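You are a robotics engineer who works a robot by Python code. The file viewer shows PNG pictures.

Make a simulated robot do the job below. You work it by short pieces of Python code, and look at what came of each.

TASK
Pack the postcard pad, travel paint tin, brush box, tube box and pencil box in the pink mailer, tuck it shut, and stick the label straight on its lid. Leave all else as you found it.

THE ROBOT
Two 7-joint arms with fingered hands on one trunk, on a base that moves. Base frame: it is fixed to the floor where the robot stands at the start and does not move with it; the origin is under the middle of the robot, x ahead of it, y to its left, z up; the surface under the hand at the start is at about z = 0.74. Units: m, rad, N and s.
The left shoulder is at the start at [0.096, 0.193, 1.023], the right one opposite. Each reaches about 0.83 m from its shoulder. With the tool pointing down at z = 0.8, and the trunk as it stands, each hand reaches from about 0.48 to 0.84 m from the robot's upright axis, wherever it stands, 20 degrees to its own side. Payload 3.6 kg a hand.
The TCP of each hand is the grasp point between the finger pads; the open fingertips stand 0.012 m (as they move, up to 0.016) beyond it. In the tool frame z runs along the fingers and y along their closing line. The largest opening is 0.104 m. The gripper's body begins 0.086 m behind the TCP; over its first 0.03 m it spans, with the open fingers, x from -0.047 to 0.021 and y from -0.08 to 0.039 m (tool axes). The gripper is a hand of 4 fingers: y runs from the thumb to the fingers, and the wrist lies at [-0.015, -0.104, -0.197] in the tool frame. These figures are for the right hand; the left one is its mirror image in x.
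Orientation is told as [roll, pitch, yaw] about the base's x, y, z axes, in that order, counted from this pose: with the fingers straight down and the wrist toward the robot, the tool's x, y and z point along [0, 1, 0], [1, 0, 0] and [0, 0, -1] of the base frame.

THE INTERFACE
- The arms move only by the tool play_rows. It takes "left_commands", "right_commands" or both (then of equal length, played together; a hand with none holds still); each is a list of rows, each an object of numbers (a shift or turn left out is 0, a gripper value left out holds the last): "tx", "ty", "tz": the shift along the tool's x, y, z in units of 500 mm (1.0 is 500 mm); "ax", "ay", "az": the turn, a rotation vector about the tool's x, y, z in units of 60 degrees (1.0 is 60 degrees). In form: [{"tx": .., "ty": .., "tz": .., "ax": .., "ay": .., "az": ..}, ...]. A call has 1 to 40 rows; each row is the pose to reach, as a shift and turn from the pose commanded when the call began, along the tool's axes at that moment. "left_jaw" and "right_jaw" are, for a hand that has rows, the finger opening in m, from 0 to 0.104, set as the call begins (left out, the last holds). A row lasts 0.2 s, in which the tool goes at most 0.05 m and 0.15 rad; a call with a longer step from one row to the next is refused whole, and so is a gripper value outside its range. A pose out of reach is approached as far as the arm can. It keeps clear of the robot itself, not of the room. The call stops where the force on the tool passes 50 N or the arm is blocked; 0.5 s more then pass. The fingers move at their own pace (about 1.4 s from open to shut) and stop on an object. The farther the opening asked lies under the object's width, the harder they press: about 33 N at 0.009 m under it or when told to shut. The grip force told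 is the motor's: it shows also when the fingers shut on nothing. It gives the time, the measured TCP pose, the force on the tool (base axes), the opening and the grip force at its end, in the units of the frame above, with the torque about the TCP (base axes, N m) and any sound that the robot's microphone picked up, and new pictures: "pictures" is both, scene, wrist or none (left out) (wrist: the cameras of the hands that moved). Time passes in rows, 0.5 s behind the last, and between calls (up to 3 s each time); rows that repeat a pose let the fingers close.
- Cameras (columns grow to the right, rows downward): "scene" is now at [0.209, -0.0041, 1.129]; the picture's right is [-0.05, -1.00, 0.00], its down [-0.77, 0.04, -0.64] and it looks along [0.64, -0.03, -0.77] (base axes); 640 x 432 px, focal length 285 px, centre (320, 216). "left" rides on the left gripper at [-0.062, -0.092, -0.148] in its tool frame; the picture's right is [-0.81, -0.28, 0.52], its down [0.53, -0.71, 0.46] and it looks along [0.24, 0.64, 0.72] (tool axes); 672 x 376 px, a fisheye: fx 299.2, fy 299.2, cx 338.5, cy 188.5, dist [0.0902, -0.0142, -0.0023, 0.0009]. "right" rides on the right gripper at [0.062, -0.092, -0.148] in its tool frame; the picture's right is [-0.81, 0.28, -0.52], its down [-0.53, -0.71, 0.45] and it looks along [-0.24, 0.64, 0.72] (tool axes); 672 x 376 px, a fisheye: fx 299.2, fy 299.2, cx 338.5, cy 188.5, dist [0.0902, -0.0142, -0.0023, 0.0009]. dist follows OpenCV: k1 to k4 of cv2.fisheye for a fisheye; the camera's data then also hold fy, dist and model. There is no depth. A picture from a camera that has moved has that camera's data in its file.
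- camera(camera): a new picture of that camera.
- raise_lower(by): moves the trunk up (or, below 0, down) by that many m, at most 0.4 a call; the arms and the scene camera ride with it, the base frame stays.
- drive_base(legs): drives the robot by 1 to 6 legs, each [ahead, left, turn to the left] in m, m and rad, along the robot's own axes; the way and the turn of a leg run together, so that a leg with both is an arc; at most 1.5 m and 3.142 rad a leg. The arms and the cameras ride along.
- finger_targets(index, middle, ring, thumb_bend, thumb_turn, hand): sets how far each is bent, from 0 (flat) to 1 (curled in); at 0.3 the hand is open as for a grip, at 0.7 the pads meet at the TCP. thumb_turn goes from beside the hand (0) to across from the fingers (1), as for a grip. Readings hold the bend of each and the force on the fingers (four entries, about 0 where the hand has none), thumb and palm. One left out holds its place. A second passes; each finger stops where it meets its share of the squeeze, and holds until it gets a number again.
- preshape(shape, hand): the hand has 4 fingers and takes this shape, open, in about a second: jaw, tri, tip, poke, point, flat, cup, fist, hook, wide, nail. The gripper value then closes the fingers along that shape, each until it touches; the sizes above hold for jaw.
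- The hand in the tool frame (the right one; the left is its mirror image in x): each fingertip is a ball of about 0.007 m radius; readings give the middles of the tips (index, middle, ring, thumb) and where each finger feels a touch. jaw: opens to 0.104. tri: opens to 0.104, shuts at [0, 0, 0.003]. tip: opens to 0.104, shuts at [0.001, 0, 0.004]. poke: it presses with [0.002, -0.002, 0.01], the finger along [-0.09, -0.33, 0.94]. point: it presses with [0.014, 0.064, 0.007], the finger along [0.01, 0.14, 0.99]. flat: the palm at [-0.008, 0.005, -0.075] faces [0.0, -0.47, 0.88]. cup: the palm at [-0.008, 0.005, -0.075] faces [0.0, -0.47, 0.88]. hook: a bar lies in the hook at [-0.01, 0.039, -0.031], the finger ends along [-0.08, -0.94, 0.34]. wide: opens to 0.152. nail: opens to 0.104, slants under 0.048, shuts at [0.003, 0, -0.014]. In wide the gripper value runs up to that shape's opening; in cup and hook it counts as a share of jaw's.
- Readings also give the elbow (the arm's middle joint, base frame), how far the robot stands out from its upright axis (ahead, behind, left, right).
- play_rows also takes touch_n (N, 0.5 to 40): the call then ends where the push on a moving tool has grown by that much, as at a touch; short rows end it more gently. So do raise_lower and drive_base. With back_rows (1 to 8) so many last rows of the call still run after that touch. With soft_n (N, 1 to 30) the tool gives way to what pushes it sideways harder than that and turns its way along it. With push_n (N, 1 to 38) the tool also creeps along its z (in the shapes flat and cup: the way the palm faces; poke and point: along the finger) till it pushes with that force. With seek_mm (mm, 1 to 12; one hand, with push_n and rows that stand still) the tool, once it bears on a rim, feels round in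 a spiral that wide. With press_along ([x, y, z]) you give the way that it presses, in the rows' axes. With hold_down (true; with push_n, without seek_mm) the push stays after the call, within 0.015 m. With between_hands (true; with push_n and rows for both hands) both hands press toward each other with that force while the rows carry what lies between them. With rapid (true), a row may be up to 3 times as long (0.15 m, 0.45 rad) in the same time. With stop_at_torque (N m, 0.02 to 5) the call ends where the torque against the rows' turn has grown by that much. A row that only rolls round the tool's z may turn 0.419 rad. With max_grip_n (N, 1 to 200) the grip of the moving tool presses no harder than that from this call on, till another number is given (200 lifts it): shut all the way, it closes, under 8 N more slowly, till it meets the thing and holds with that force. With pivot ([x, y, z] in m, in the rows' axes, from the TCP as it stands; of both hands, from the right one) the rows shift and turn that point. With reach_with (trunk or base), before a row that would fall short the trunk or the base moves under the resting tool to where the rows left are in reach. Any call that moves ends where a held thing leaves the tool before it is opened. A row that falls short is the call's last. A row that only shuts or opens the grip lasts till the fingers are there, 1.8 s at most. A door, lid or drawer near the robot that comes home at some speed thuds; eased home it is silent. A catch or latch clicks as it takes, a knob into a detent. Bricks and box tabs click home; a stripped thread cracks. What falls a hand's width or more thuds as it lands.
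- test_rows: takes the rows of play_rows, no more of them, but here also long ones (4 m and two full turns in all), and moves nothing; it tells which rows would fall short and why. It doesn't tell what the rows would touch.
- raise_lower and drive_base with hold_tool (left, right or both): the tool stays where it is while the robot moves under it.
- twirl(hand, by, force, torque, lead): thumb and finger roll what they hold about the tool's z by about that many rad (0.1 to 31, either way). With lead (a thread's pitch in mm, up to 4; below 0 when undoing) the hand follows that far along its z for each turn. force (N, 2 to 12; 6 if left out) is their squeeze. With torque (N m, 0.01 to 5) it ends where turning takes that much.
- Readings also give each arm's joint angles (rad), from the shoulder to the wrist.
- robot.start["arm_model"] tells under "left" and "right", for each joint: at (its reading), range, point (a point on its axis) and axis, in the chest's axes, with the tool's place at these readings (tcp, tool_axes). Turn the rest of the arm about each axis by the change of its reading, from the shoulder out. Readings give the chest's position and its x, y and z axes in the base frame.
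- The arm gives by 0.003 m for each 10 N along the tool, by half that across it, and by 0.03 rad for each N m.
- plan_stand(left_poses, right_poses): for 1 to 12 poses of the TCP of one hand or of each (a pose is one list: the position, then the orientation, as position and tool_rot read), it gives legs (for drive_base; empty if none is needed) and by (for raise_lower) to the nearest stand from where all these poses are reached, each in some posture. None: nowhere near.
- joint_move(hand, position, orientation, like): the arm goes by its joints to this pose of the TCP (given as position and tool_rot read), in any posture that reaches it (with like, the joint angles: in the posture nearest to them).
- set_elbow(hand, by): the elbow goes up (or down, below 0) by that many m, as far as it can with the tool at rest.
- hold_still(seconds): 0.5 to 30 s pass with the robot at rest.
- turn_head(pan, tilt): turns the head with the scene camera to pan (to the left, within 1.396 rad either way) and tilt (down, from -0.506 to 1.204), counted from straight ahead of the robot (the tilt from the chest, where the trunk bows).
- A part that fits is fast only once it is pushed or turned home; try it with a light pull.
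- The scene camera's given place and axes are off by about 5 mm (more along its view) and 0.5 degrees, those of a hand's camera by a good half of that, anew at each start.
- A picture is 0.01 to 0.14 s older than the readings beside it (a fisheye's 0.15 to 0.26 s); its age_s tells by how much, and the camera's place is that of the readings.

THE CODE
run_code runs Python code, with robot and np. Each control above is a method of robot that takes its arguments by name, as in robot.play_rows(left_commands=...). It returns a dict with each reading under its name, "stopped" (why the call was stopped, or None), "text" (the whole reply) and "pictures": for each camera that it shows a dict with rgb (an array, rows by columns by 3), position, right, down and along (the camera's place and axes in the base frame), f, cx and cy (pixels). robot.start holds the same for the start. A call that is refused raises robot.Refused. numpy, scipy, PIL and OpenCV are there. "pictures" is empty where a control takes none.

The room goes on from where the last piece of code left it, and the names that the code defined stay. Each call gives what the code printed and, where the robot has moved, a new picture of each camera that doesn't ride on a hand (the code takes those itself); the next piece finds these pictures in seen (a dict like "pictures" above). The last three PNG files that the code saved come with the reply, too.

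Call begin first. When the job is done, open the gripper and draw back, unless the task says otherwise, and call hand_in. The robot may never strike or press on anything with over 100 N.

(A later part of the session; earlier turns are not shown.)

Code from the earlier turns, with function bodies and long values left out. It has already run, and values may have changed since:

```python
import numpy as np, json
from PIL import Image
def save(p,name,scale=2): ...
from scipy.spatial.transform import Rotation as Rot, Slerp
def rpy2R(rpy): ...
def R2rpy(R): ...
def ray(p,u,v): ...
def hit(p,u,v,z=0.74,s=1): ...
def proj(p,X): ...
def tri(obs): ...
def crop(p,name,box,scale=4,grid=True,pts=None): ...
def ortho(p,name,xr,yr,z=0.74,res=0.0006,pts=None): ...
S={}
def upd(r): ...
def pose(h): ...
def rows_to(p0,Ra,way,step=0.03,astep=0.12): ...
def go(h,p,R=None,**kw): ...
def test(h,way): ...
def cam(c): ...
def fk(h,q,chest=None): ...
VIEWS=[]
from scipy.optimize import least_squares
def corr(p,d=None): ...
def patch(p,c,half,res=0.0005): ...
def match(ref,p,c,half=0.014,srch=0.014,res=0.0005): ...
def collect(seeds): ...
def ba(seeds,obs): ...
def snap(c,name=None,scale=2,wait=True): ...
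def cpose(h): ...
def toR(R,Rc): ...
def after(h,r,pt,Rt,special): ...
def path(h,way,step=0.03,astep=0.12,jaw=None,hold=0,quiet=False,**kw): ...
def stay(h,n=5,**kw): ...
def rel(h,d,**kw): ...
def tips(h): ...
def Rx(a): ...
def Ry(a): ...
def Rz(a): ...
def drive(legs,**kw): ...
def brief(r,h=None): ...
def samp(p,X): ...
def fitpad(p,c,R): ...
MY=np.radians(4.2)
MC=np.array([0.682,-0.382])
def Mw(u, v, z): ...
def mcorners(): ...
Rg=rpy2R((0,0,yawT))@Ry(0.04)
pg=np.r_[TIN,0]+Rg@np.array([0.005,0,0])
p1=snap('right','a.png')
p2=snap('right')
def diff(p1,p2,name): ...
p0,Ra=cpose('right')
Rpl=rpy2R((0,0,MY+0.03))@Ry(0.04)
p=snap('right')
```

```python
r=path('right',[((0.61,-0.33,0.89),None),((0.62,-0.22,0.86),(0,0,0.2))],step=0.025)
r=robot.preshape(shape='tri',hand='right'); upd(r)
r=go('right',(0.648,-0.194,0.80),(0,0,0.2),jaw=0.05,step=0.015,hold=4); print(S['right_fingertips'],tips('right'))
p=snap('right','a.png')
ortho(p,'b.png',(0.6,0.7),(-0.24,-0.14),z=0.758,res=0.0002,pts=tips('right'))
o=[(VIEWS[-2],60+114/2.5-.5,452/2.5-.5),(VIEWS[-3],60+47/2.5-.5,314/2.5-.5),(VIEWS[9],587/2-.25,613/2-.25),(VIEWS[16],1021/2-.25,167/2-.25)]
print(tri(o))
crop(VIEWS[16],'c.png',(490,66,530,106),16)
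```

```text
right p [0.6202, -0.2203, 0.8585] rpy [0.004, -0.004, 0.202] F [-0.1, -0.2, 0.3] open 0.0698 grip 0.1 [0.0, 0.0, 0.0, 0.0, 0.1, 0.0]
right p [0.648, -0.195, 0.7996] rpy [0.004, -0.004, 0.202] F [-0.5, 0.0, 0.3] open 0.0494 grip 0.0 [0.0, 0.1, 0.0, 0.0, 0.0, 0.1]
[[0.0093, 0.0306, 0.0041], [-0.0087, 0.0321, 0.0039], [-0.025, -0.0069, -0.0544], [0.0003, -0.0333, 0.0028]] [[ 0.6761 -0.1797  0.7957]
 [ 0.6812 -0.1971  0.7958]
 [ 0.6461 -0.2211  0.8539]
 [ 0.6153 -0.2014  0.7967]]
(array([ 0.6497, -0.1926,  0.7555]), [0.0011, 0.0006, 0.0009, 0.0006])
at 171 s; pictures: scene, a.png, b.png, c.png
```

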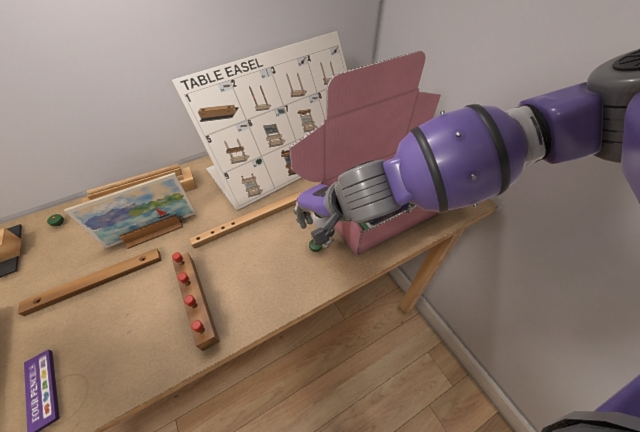

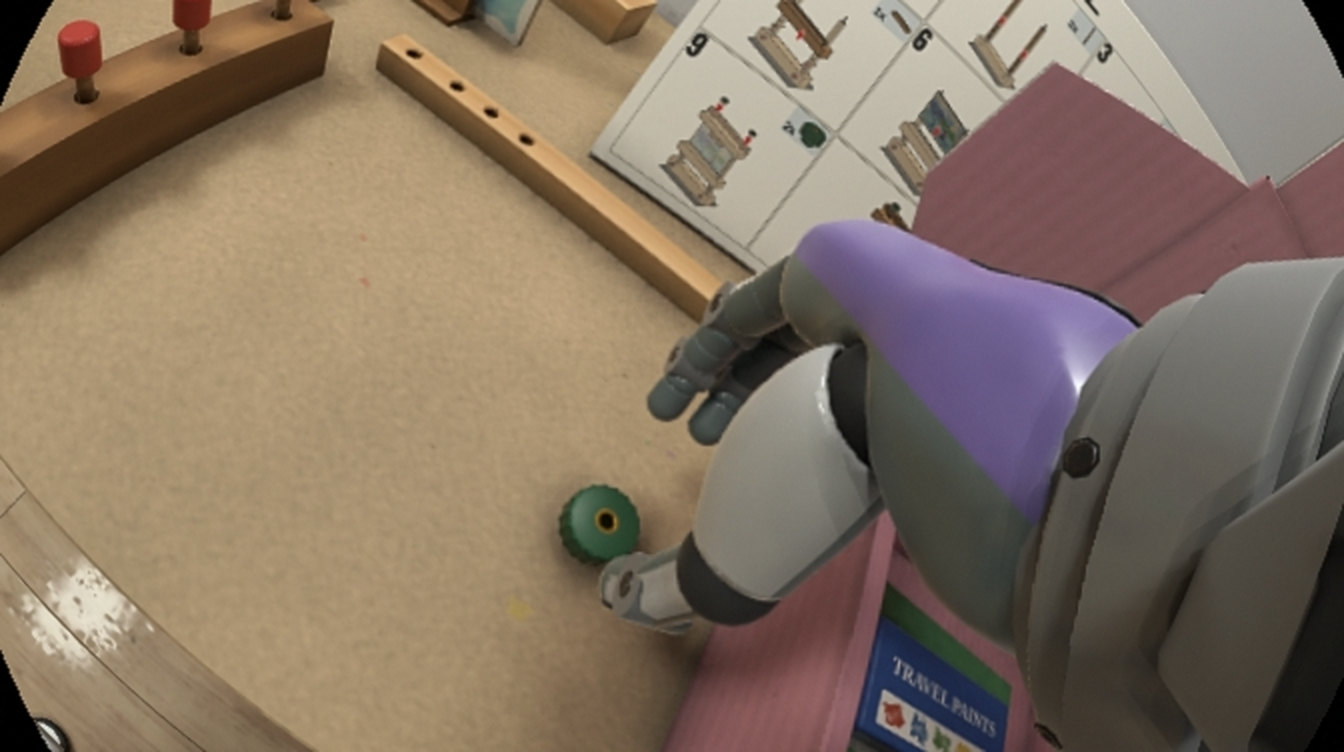

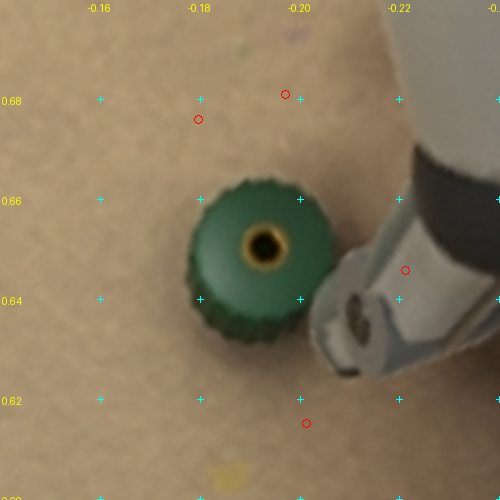

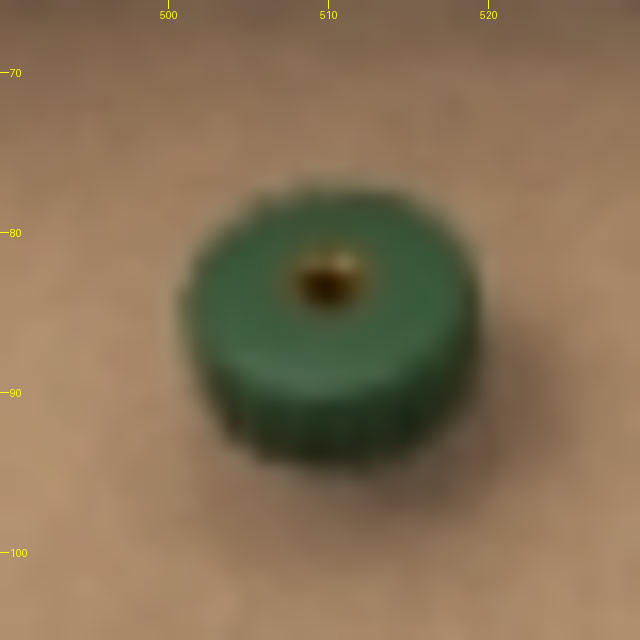

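```python
KN=np.array([0.6505,-0.1928]); RK=rpy2R((0,0,0.2))
r=go('right',(KN[0]+0.001,KN[1],0.78),RK,step=0.01,hold=1,quiet=True)
r=go('right',(KN[0]+0.001,KN[1],0.753),RK,step=0.004,touch_n=3,hold=2); print(tips('right'))
r=stay('right',9,jaw=0.01,max_grip_n=8); print(tips('right'))
KGRIP=pose('right')
r=rel('right',(0,0,0.025),step=0.005,hold=1)
pk=snap('right','a.png')
```

```text
right p [0.6502, -0.1923, 0.7544] rpy [0.004, -0.002, 0.202] F [0.5, 0.5, 0.1] open 0.0494 grip 0.3 [0.0, 0.1, 0.0, 0.0, 0.0, 0.1]
[[ 0.6802 -0.1767  0.7503]
 [ 0.6834 -0.1944  0.7505]
 [ 0.6484 -0.2184  0.8087]
 [ 0.6175 -0.1987  0.7515]]
right p [0.6502, -0.1922, 0.7545] rpy [0.004, -0.004, 0.202] F [-0.1, 0.6, 0.4] open 0.024 grip 7.9 [3.9, 4.0, 0.0, 0.1, 7.4, 0.0]
[[ 0.6656 -0.1796  0.7502]
 [ 0.6693 -0.1966  0.7509]
 [ 0.6497 -0.2179  0.8196]
 [ 0.6306 -0.1967  0.7512]]
right p [0.6522, -0.1908, 0.7787] rpy [0.004, -0.004, 0.202] F [-0.1, 0.1, -0.5] open 0.024 grip 8.0 [3.8, 4.1, 0.1, 0.0, 7.4, 0.0]
at 179 s; pictures: scene, a.png
```

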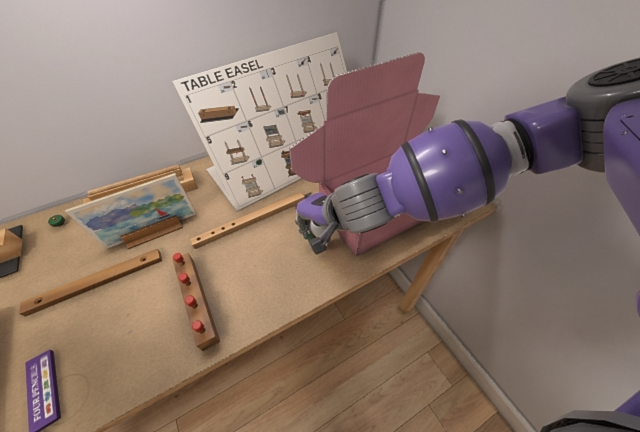

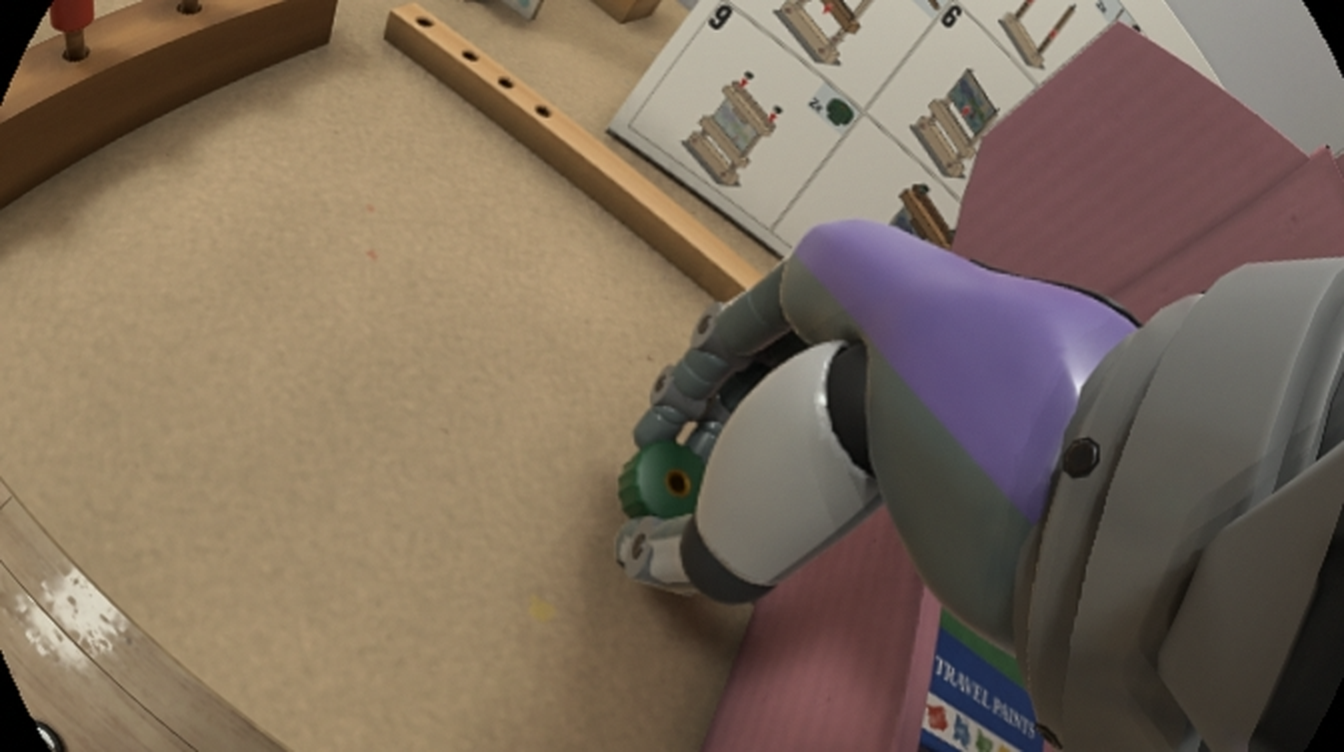

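```python
KP=np.array([0.67,0.18]); RKP=rpy2R((0,0,0.6))
way=[((0.645,-0.17,0.85),RK),((KP[0],KP[1],0.85),RKP),((KP[0],KP[1],0.77),RKP)]
t=test('right',way)
if 'every row' in t['text']:
    r=path('right',way,step=0.025,hold=1)
    r=go('right',(KP[0],KP[1],0.748),RKP,step=0.002,touch_n=2); print(tips('right'))
    KPARK=pose('right')
    p=snap('right','a.png')
```

```text
12 rows: every row is in reach
right fingertips at the last pose, as now bent (base frame): [[0.678, 0.196, 0.765], [0.689, 0.181, 0.765], [0.679, 0.155, 0.834], [0.652, 0.167, 0.766]]
right p [0.6677, 0.18, 0.7702] rpy [0.002, 0.004, 0.6] F [0.3, 0.0, -0.5] open 0.0219 grip 7.7 [3.6, 4.4, 0.0, 0.0, 7.0, 0.0]
right p [0.6696, 0.1804, 0.7538] rpy [0.002, 0.004, 0.6] F [-0.1, 0.3, 1.2] open 0.0215 grip 7.5 [3.7, 4.5, 0.0, 0.1, 7.2, 0.0]
   >> ["stopped in row 11 (right hand): the force on the tool changed by as much as was asked; the commanded pose now lies on the row's line, as far along as the tool got"]
[[0.679  0.1965 0.7492]
 [0.6889 0.1837 0.7501]
 [0.6809 0.1579 0.8198]
 [0.6533 0.1686 0.7507]]
at 187 s; pictures: scene, a.png
```

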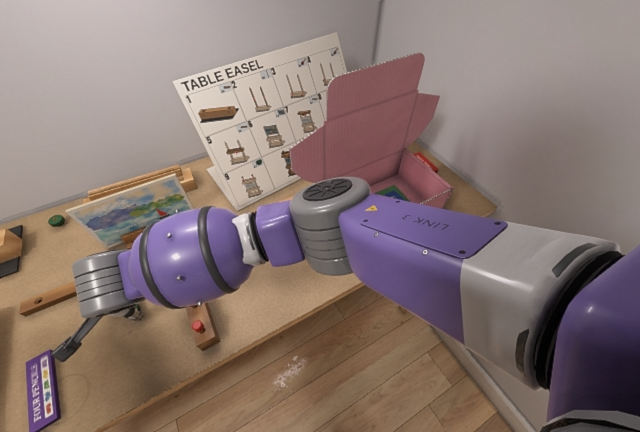

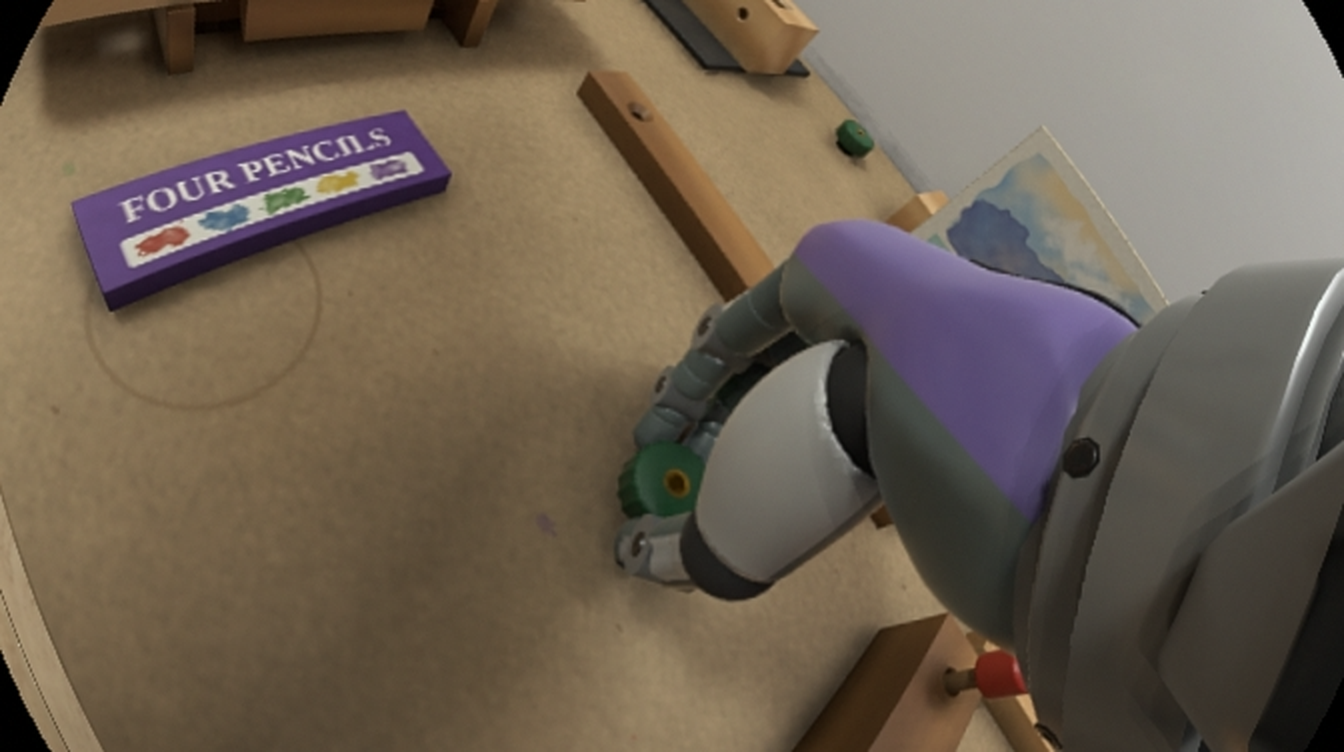

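```python
r=stay('right',7,jaw=0.05)
r=rel('right',(0,0,0.03),step=0.006,quiet=True)
p=snap('right'); ortho(p,'b.png',(0.62,0.72),(0.13,0.23),z=0.757,res=0.0002)
RM=rpy2R((0,0,MY))
r=path('right',[((0.66,0.16,0.87),None),((0.60,-0.15,0.88),RM),(Mw(-0.0775,-0.03,0.87),RM)],step=0.03)
r=robot.preshape(shape='jaw',hand='right'); upd(r)
r=go('right',Mw(-0.0775,-0.035,0.85),RM,jaw=0.04,hold=5)
r=go('right',Mw(-0.0775,-0.035,0.797),RM,step=0.005,touch_n=3,hold=1); print(tips('right'),S['stands out'])
p=snap('right'); crop(p,'a.png',(60,0,560,376),2.5,pts=mcorners())
```

```text
right p [0.6697, 0.1803, 0.7535] rpy [0.002, 0.004, 0.6] F [-0.2, 0.0, -0.3] open 0.05 grip 0.0 [0.0, 0.0, 0.1, 0.0, 0.0, 0.0]
right p [0.6072, -0.4186, 0.8706] rpy [0.0, -0.005, 0.073] F [0.7, 0.3, 0.8] open 0.05 grip 0.1 [0.0, 0.0, 0.0, 0.0, 0.0, 0.0]
right p [0.6082, -0.4208, 0.8502] rpy [-0.002, -0.005, 0.07] F [-0.1, -0.8, -0.2] open 0.0384 grip 0.0 [0.1, 0.1, 0.0, 0.0, 0.1, 0.0]
right p [0.6072, -0.4229, 0.7979] rpy [-0.001, -0.003, 0.07] F [0.5, 0.6, 0.4] open 0.0418 grip 0.1 [0.0, 0.0, 0.1, 0.1, 0.0, 0.1]
[[ 0.6343 -0.4154  0.7939]
 [ 0.6353 -0.4323  0.7933]
 [ 0.6367 -0.4478  0.7976]
 [ 0.5795 -0.4248  0.7952]] [0.494, 0.26, 0.534, 0.57]
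at 203 s; pictures: scene, b.png, a.png
```

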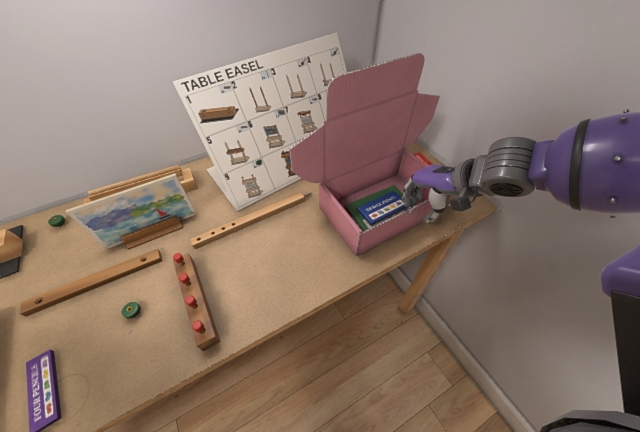

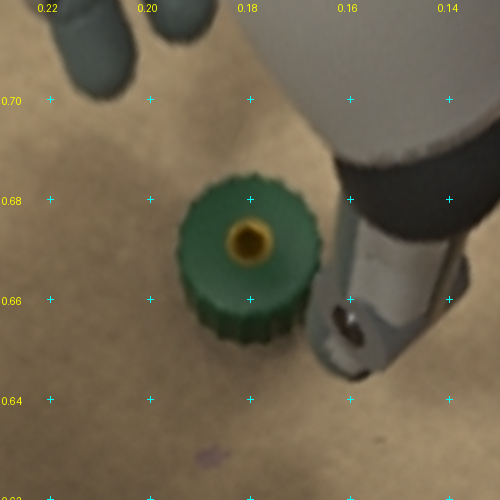

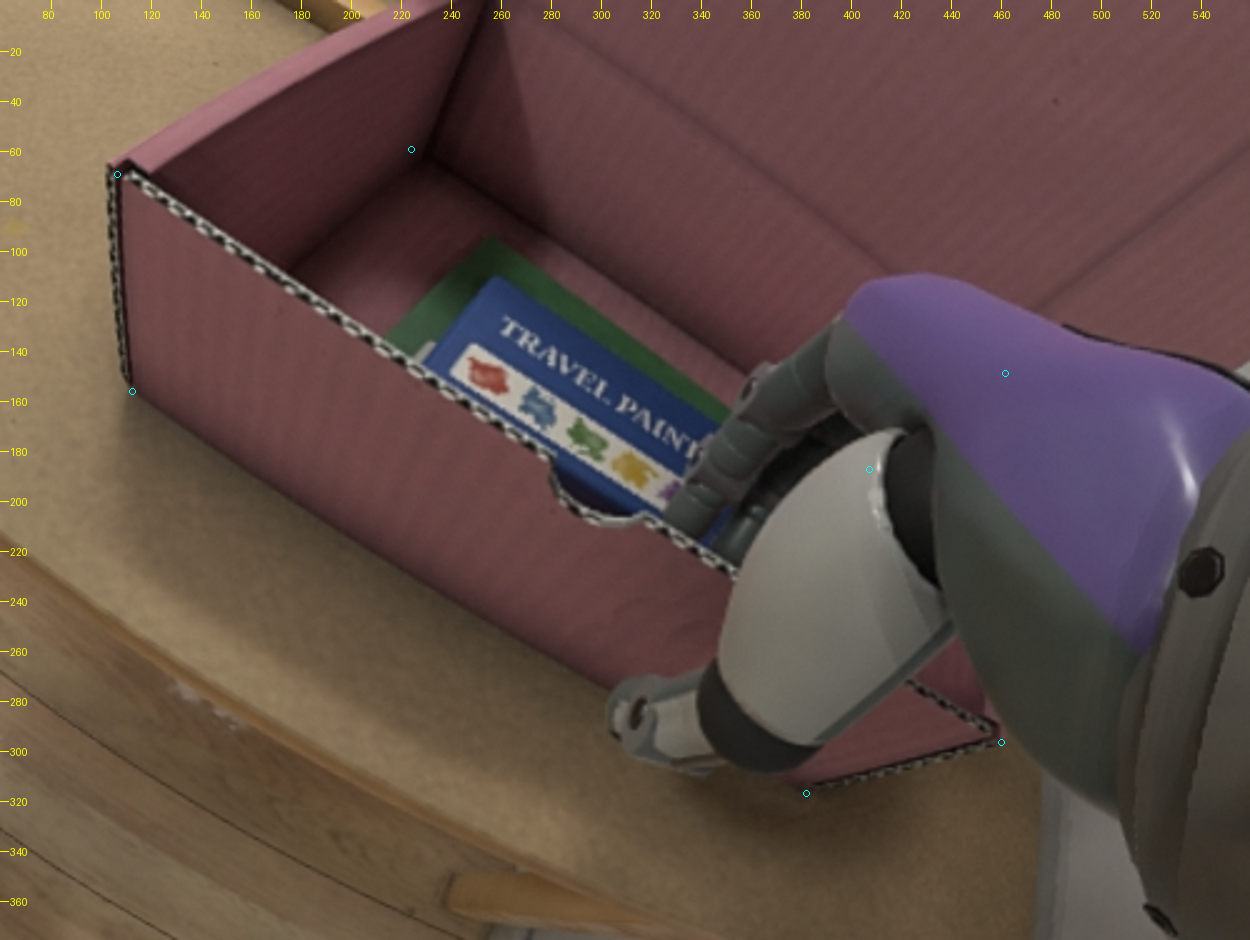

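```python
r=stay('right',9,jaw=0.0,max_grip_n=15); print(tips('right'))
pG,RG=cpose('right'); MC0=MC.copy(); MY0=MY
r=path('right',[(pG+[-0.03,0.01,0.0],RG),(pG+[-0.04,0.08,0.0],RG)],step=0.005,touch_n=8,hold=1)
MC=MC0+(pose('right')[0]-pG)[:2]
p=snap('right'); crop(p,'a.png',(60,0,560,376),2.5,pts=mcorners())
p=snap('scene'); crop(p,'b.png',(200,40,500,300),3.5,pts=mcorners())
```

```text
right p [0.607, -0.4224, 0.7977] rpy [0.0, -0.005, 0.075] F [0.3, 1.2, -0.1] open 0.0003 grip 15.0 [5.1, 4.8, 2.9, 0.1, 12.8, 0.0]
[[ 0.61   -0.4166  0.7947]
 [ 0.6106 -0.4337  0.7944]
 [ 0.6125 -0.4501  0.7976]
 [ 0.5965 -0.4225  0.7959]]
right p [0.5687, -0.3427, 0.7973] rpy [0.001, -0.005, 0.07] F [0.6, -0.7, 0.8] open 0.0 grip 15.5 [10.0, 2.8, 0.0, 0.0, 12.3, 0.0]
at 212 s; pictures: scene, a.png, b.png
```

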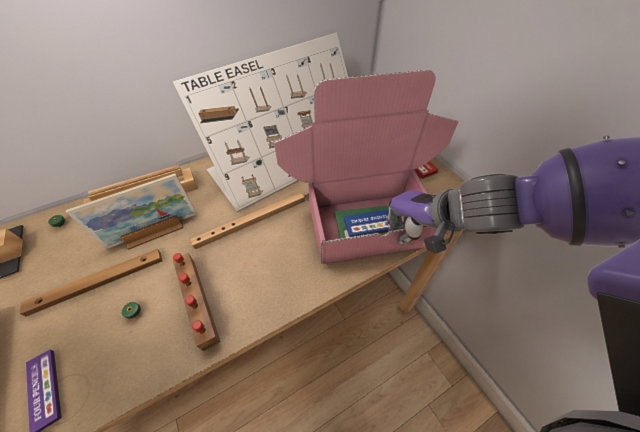

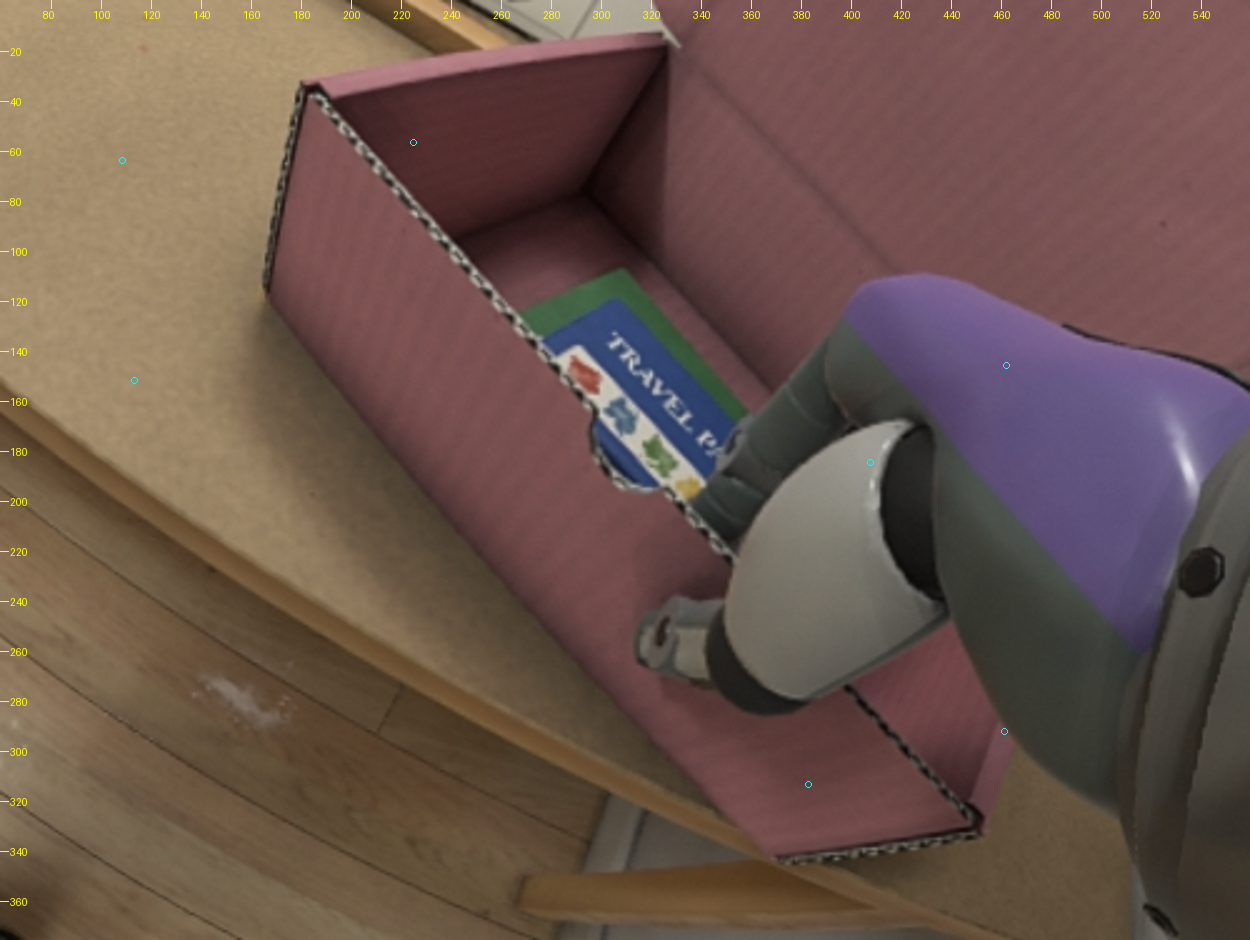

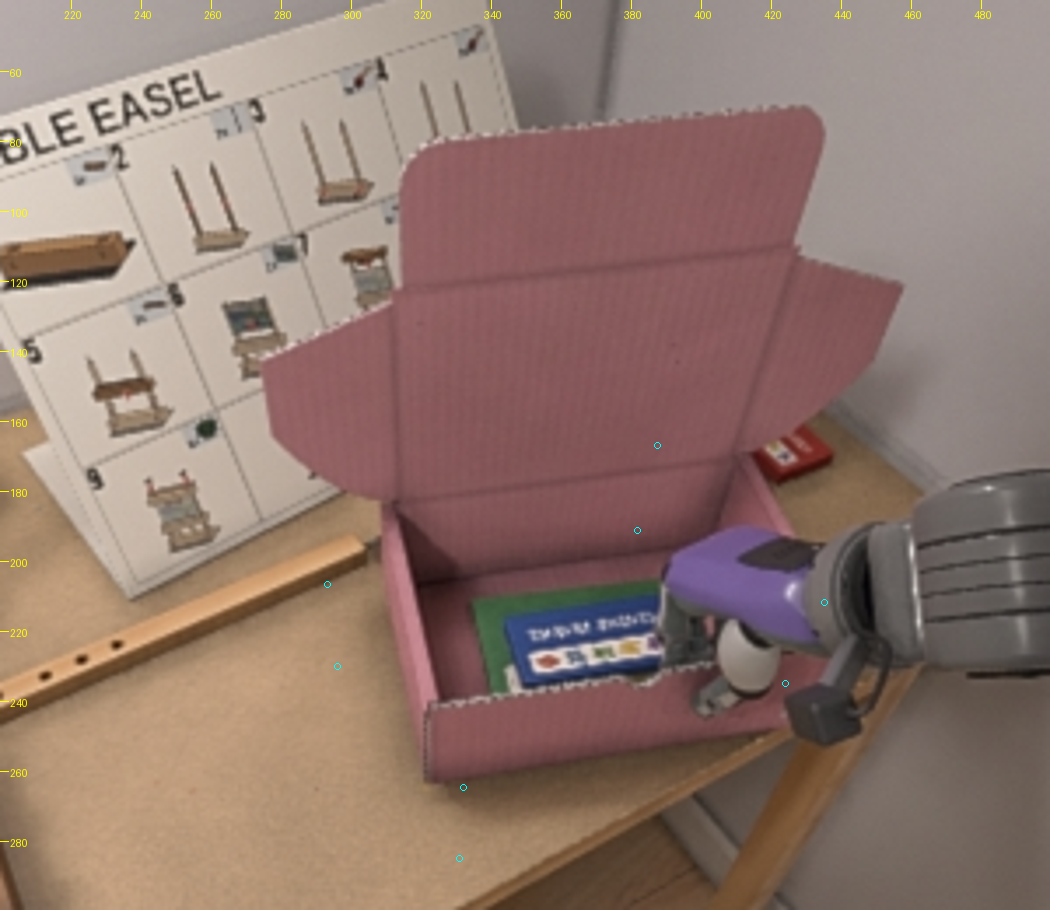

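```python
MP={'FLt':(-0.079,0.124,0.823),'FLb':(-0.079,0.124,0.74),'FRt':(-0.079,-0.124,0.823),'FRb':(-0.079,-0.124,0.74),'BLt':(0.079,0.124,0.823),'BRt':(0.079,-0.124,0.823),'BLb':(0.079,0.124,0.74)}
def fitM(obs):
    global MC,MY
    def res(x):
        return np.concatenate([proj(p,np.r_[x[:2],0]+Rz(x[2])@np.array(MP[k]))-np.array([u,v]) for p,k,u,v in obs])
    o=least_squares(res,np.r_[MC,MY],diff_step=1e-5); MC=o.x[:2]; MY=o.x[2]; print('mailer',MC,np.degrees(MY),o.fun.round(1))
r=stay('right',7,jaw=0.04)
r=rel('right',(0,0,0.06),step=0.008,touch_n=4)
r=go('right',(0.50,-0.33,0.92),None,step=0.02)
p=snap('scene'); crop(p,'b.png',(260,60,480,290),4.5)
p=snap('right'); crop(p,'a.png',(100,0,560,376),2.5)
```

```text
right p [0.5687, -0.3429, 0.7973] rpy [0.001, -0.005, 0.072] F [-0.6, -0.2, 0.2] open 0.0404 grip 0.2 [0.0, 0.0, 0.0, 0.1, 0.0, 0.1]
right p [0.5695, -0.343, 0.8579] rpy [-0.001, -0.003, 0.072] F [0.3, 0.1, 0.3] open 0.0404 grip 0.1 [0.0, 0.1, 0.0, 0.0, 0.1, 0.0]
right p [0.5311, -0.3386, 0.8921] rpy [0.0, -0.001, 0.077] F [-0.3, 0.4, 0.8] open 0.0404 grip 0.1 [0.1, 0.1, 0.0, 0.0, 0.1, 0.1]
   >> ['right hand out of reach, approached as far as the arm can: row 3 (row 3: joint 4 at its end (1 is at the shoulder); short by 0.005 m and 0.0 rad)']
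at 219 s; pictures: scene, b.png, a.png
```

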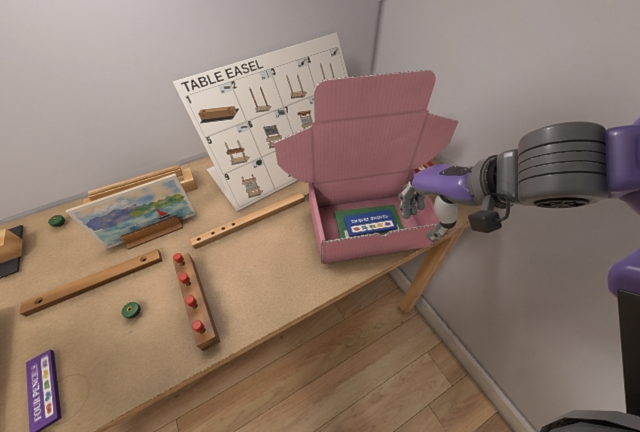

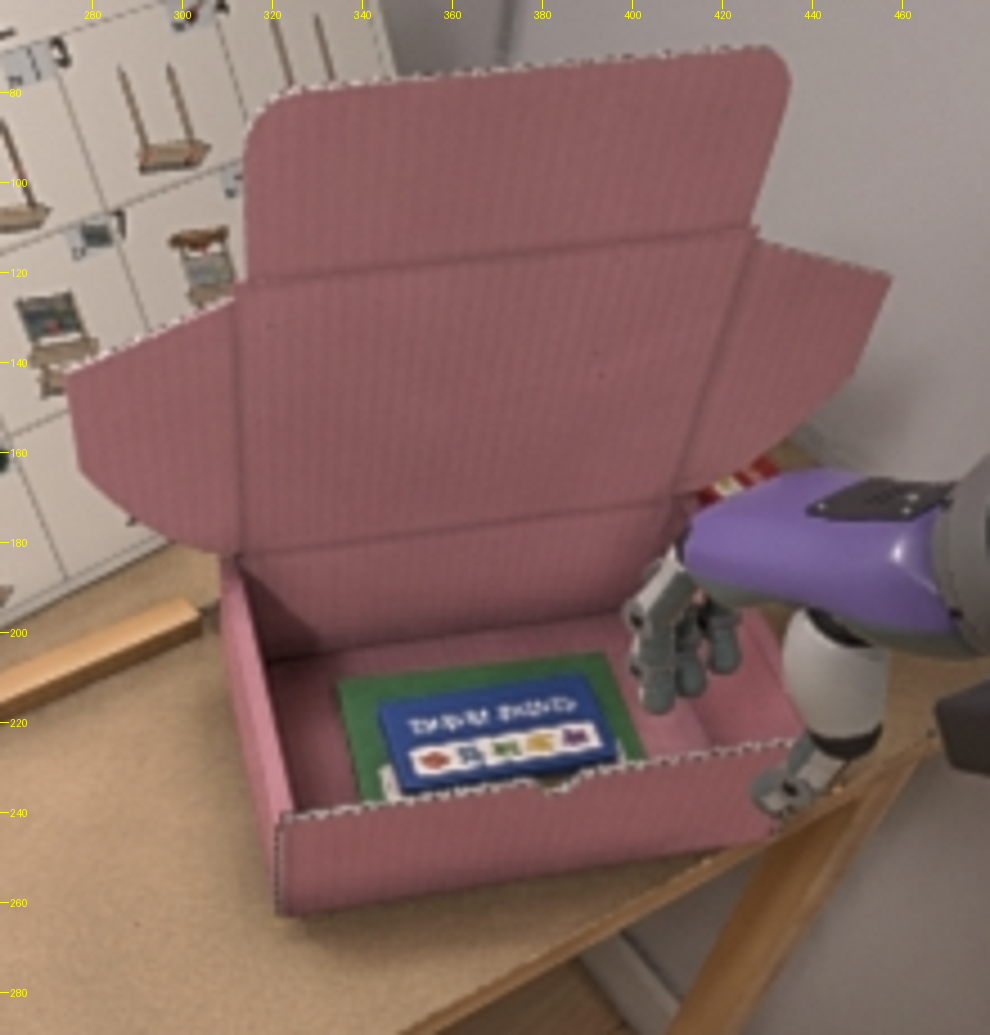

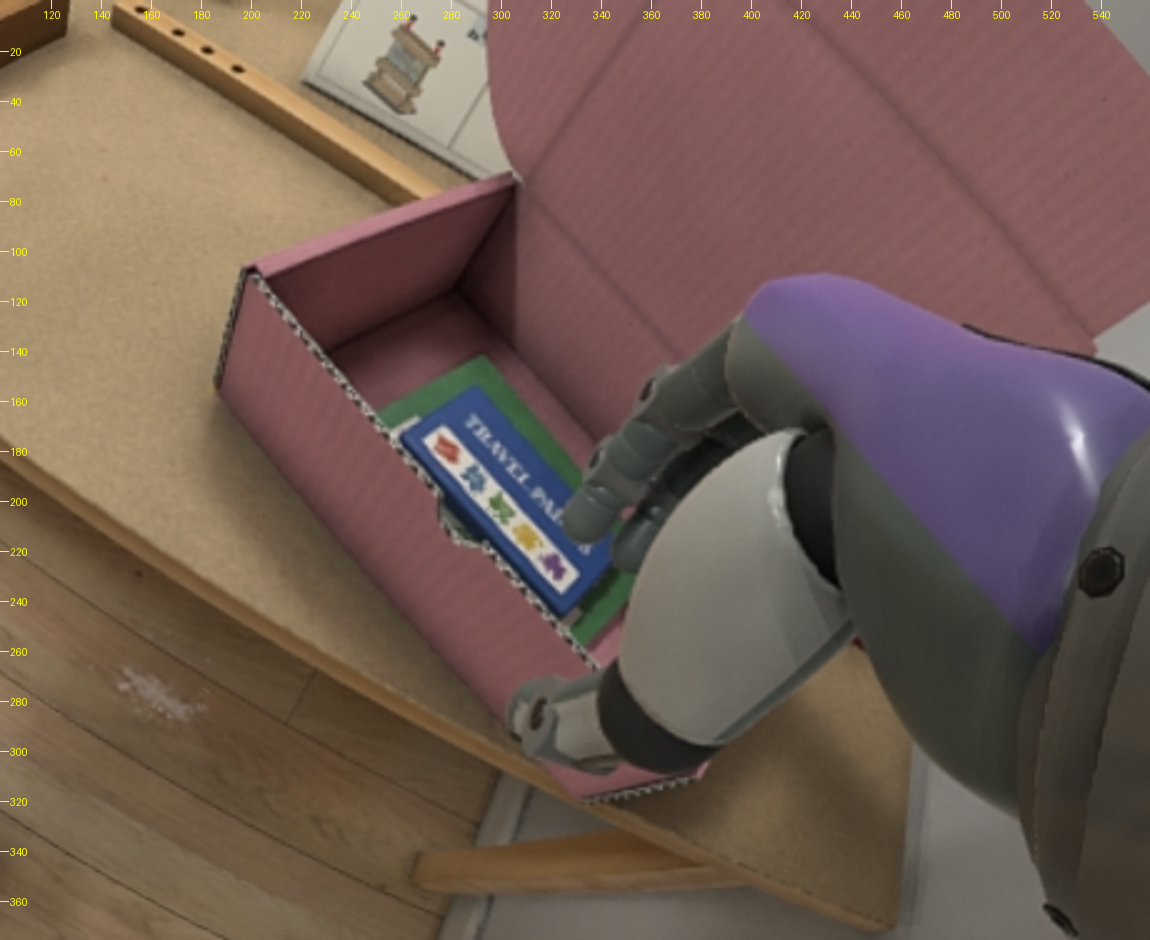

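```python
a,b=VIEWS[-2],VIEWS[-1]
fitM([(a,'FLt',321.5,240.5),(a,'FLb',321,263),(a,'BLt',308.5,183),(b,'FLt',197,107),(b,'FLb',185.5,155),(b,'BLt',303,68),(b,'FRb',333,320)])
print(np.array(mcorners()))
RL=rpy2R((0,0,MY-np.pi/2))
gp=Mw(-0.01,0.12,0.80); print(gp)
test('left',[((0.6,0.1,0.92),(0,0,-1.0)),(gp+[0,0,0.08],RL),(gp,RL)])
print(S['left_position'],S['right_elbow'],S['stands out'])
```

```text
mailer [ 0.6536 -0.3285] -14.777358682403834 [-0.3  0.9  0.4  0.1 -0.4  0.6  0.7 -0.8  0.   0.2 -0.2  0.2  0.1  0.3]
[[ 0.5456 -0.4283  0.74  ]
 [ 0.5456 -0.4283  0.823 ]
 [ 0.6089 -0.1885  0.74  ]
 [ 0.6089 -0.1885  0.823 ]
 [ 0.6984 -0.4686  0.74  ]
 [ 0.6984 -0.4686  0.823 ]
 [ 0.7616 -0.2288  0.74  ]
 [ 0.7616 -0.2288  0.823 ]]
[ 0.6745 -0.2099  0.8   ]
18 rows: every row is in reach
left fingertips at the last pose, as now bent (base frame): [[0.655, -0.264, 0.797], [0.671, -0.27, 0.796], [0.687, -0.275, 0.8], [0.69, -0.153, 0.798]]
[0.5162, 0.4276, 1.0222] [0.2223, -0.527, 1.2023] [0.418, 0.26, 0.534, 0.571]
at 219 s; pictures: scene
```

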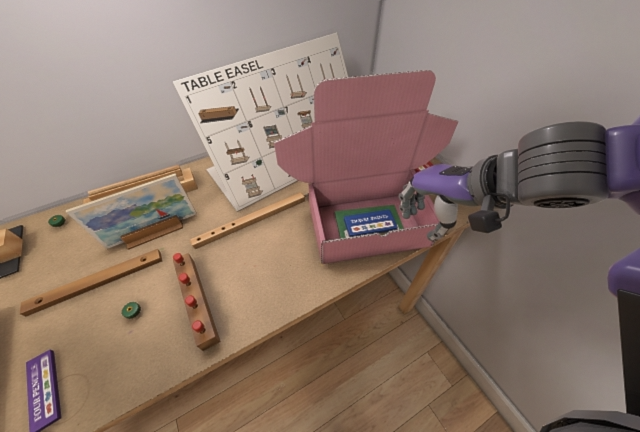

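```python
r=path('left',[((0.6,0.1,0.93),(0,0,-1.0)),(gp+[0,0,0.07],RL)],jaw=0.04,step=0.03,hold=1)
r=go('left',gp+[0,0,0.002],RL,step=0.005,touch_n=3,hold=1); print(tips('left'))
p=snap('left'); crop(p,'a.png',(150,0,672,376),2.2,pts=mcorners())
```

```text
left p [0.6734, -0.2097, 0.8689] rpy [0.004, 0.002, -1.831] F [-0.2, 0.1, -0.9] open 0.0413 grip 0.2 [0.0, 0.0, 0.1, 0.0, 0.0, 0.0]
left p [0.6743, -0.209, 0.8025] rpy [0.003, 0.003, -1.828] F [-0.4, -0.5, -0.6] open 0.0413 grip 0.0 [0.0, 0.1, 0.0, 0.0, 0.1, 0.1]
[[ 0.6612 -0.2341  0.7982]
 [ 0.6775 -0.2381  0.798 ]
 [ 0.6927 -0.2425  0.8027]
 [ 0.6805 -0.1828  0.7997]]
at 228 s; pictures: scene, a.png
```

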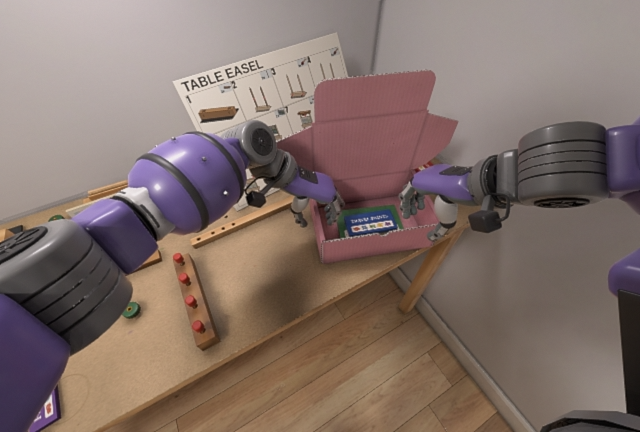

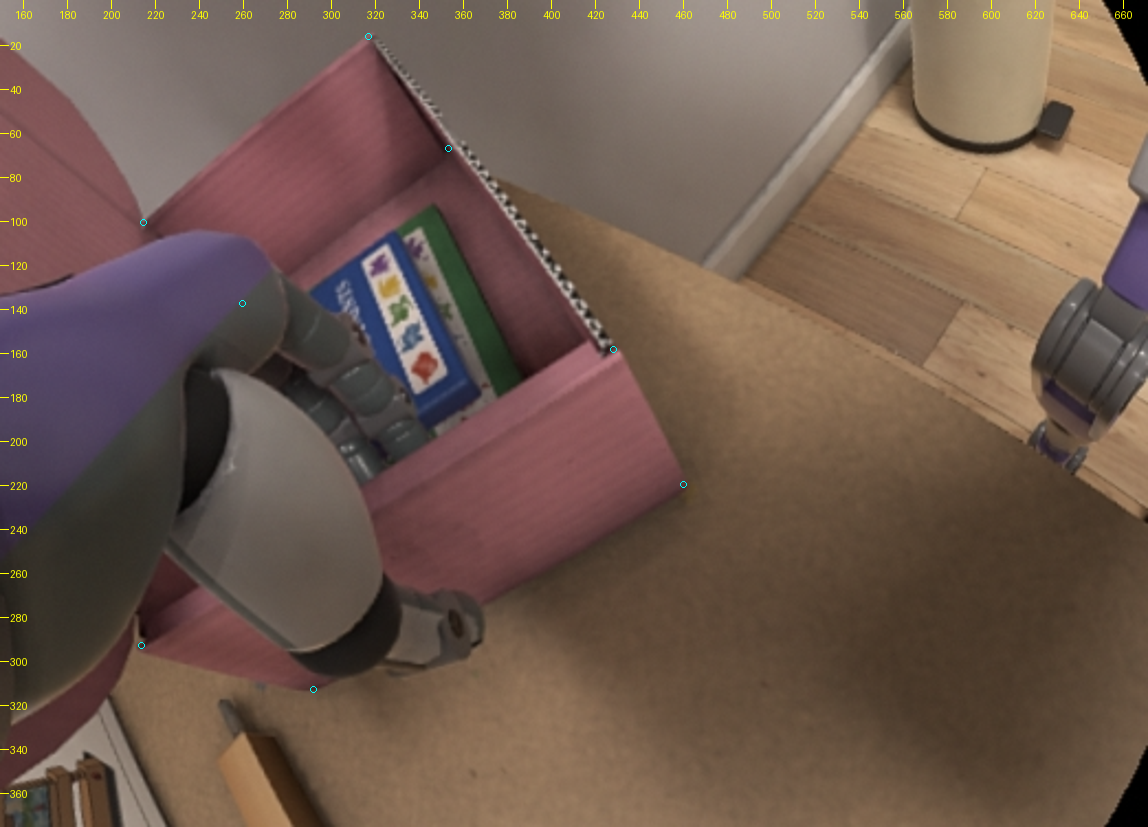

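```python
r=stay('left',9,jaw=0.0,max_grip_n=15)
pG,RG=cpose('left'); MC1=MC.copy(); MY1=MY
def follow():
    global MC,MY
    p,R=pose('left'); dy=Rot.from_matrix(R@RG.T).as_rotvec()[2]
    MY=MY1+dy; MC=p[:2]+(Rz(dy)@np.r_[MC1-pG[:2],0])[:2]
r=path('left',[((0.645,-0.15,pG[2]),Rz(0.2)@RG),((0.632,-0.09,pG[2]),Rz(0.31)@RG)],step=0.005,touch_n=8,hold=1); follow()
p=snap('left'); crop(p,'a.png',(150,0,672,376),2.2,pts=mcorners())
```

```text
left p [0.674, -0.2091, 0.8025] rpy [0.004, 0.002, -1.833] F [-1.5, -0.6, 0.3] open 0.0059 grip 15.4 [8.0, 2.5, 3.0, 0.0, 13.0, 0.0]
left p [0.6333, -0.0917, 0.8022] rpy [0.001, -0.003, -1.522] F [0.3, -0.8, -0.5] open 0.006 grip 15.3 [8.8, 2.8, 2.2, 0.0, 12.7, 0.1]
at 238 s; pictures: scene, a.png
```

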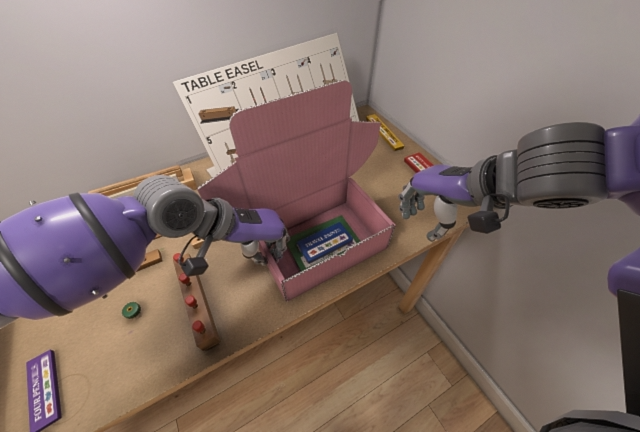

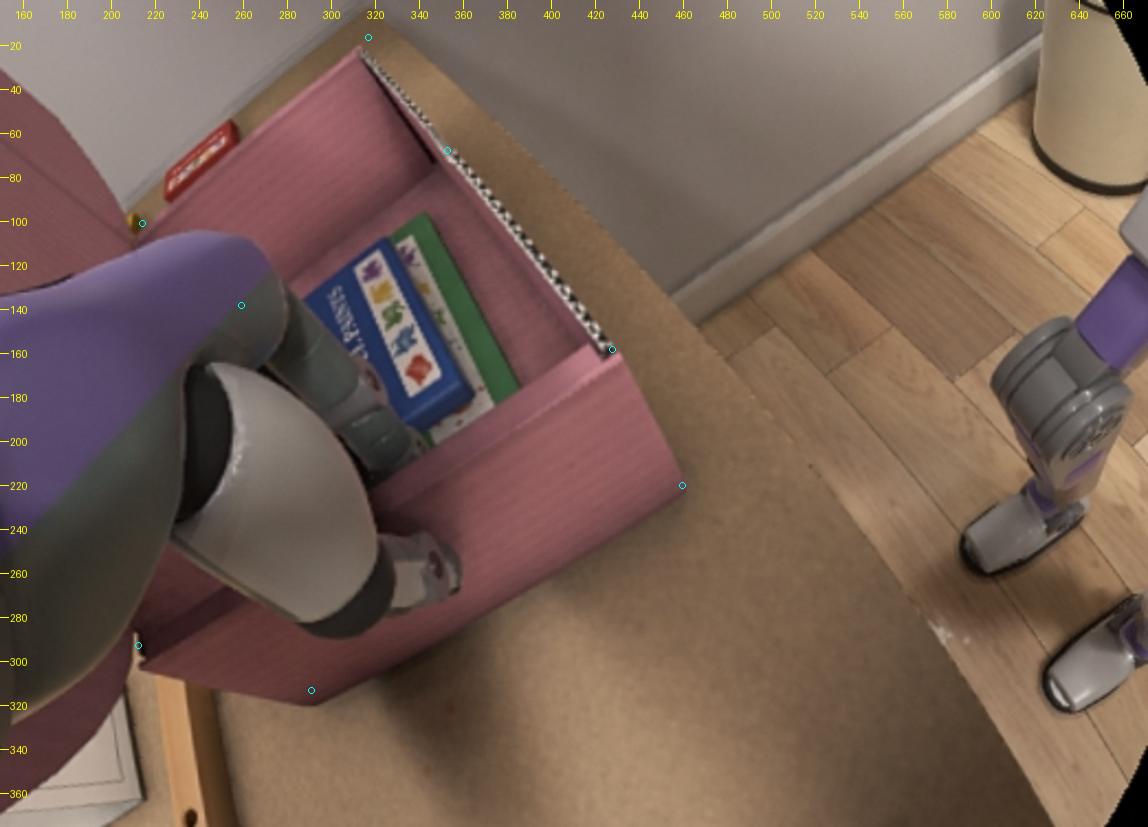

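```python
r=path('left',[((0.634,-0.012,pG[2]),Rz(0.31)@RG)],step=0.005,touch_n=8,hold=1); follow()
r=stay('left',6,jaw=0.03)
r=rel('left',(0,0,0.05),step=0.008,touch_n=4)
r=path('left',[((0.60,0.0,0.90),None),((0.56,0.12,0.98),(0,0,-0.7))],step=0.025)
p=snap('left'); crop(p,'a.png',(250,0,672,376),2.6,pts=mcorners())
r=robot.turn_head(pan=-0.35,tilt=0.9); p=snap('scene'); crop(p,'b.png',(170,60,470,340),3.5,pts=mcorners())
```

```text
left p [0.6342, -0.0137, 0.8025] rpy [-0.001, -0.003, -1.522] F [-0.5, -1.0, 0.7] open 0.0058 grip 14.9 [9.0, 2.5, 2.1, 0.0, 12.9, 0.1]
left p [0.6345, -0.0137, 0.8027] rpy [-0.001, -0.002, -1.522] F [0.1, -0.4, -0.3] open 0.0304 grip 0.0 [0.0, 0.0, 0.0, 0.0, 0.0, 0.1]
left p [0.6334, -0.012, 0.8521] rpy [-0.001, -0.002, -1.522] F [-0.6, -0.2, -0.1] open 0.0304 grip 0.0 [0.0, 0.0, 0.0, 0.1, 0.0, 0.1]
left p [0.5602, 0.122, 0.9804] rpy [0.0, 0.003, -0.695] F [0.4, 0.1, -1.3] open 0.0304 grip 0.0 [0.0, 0.1, 0.0, 0.0, 0.0, 0.0]
at 251 s; pictures: scene, a.png, b.png
```

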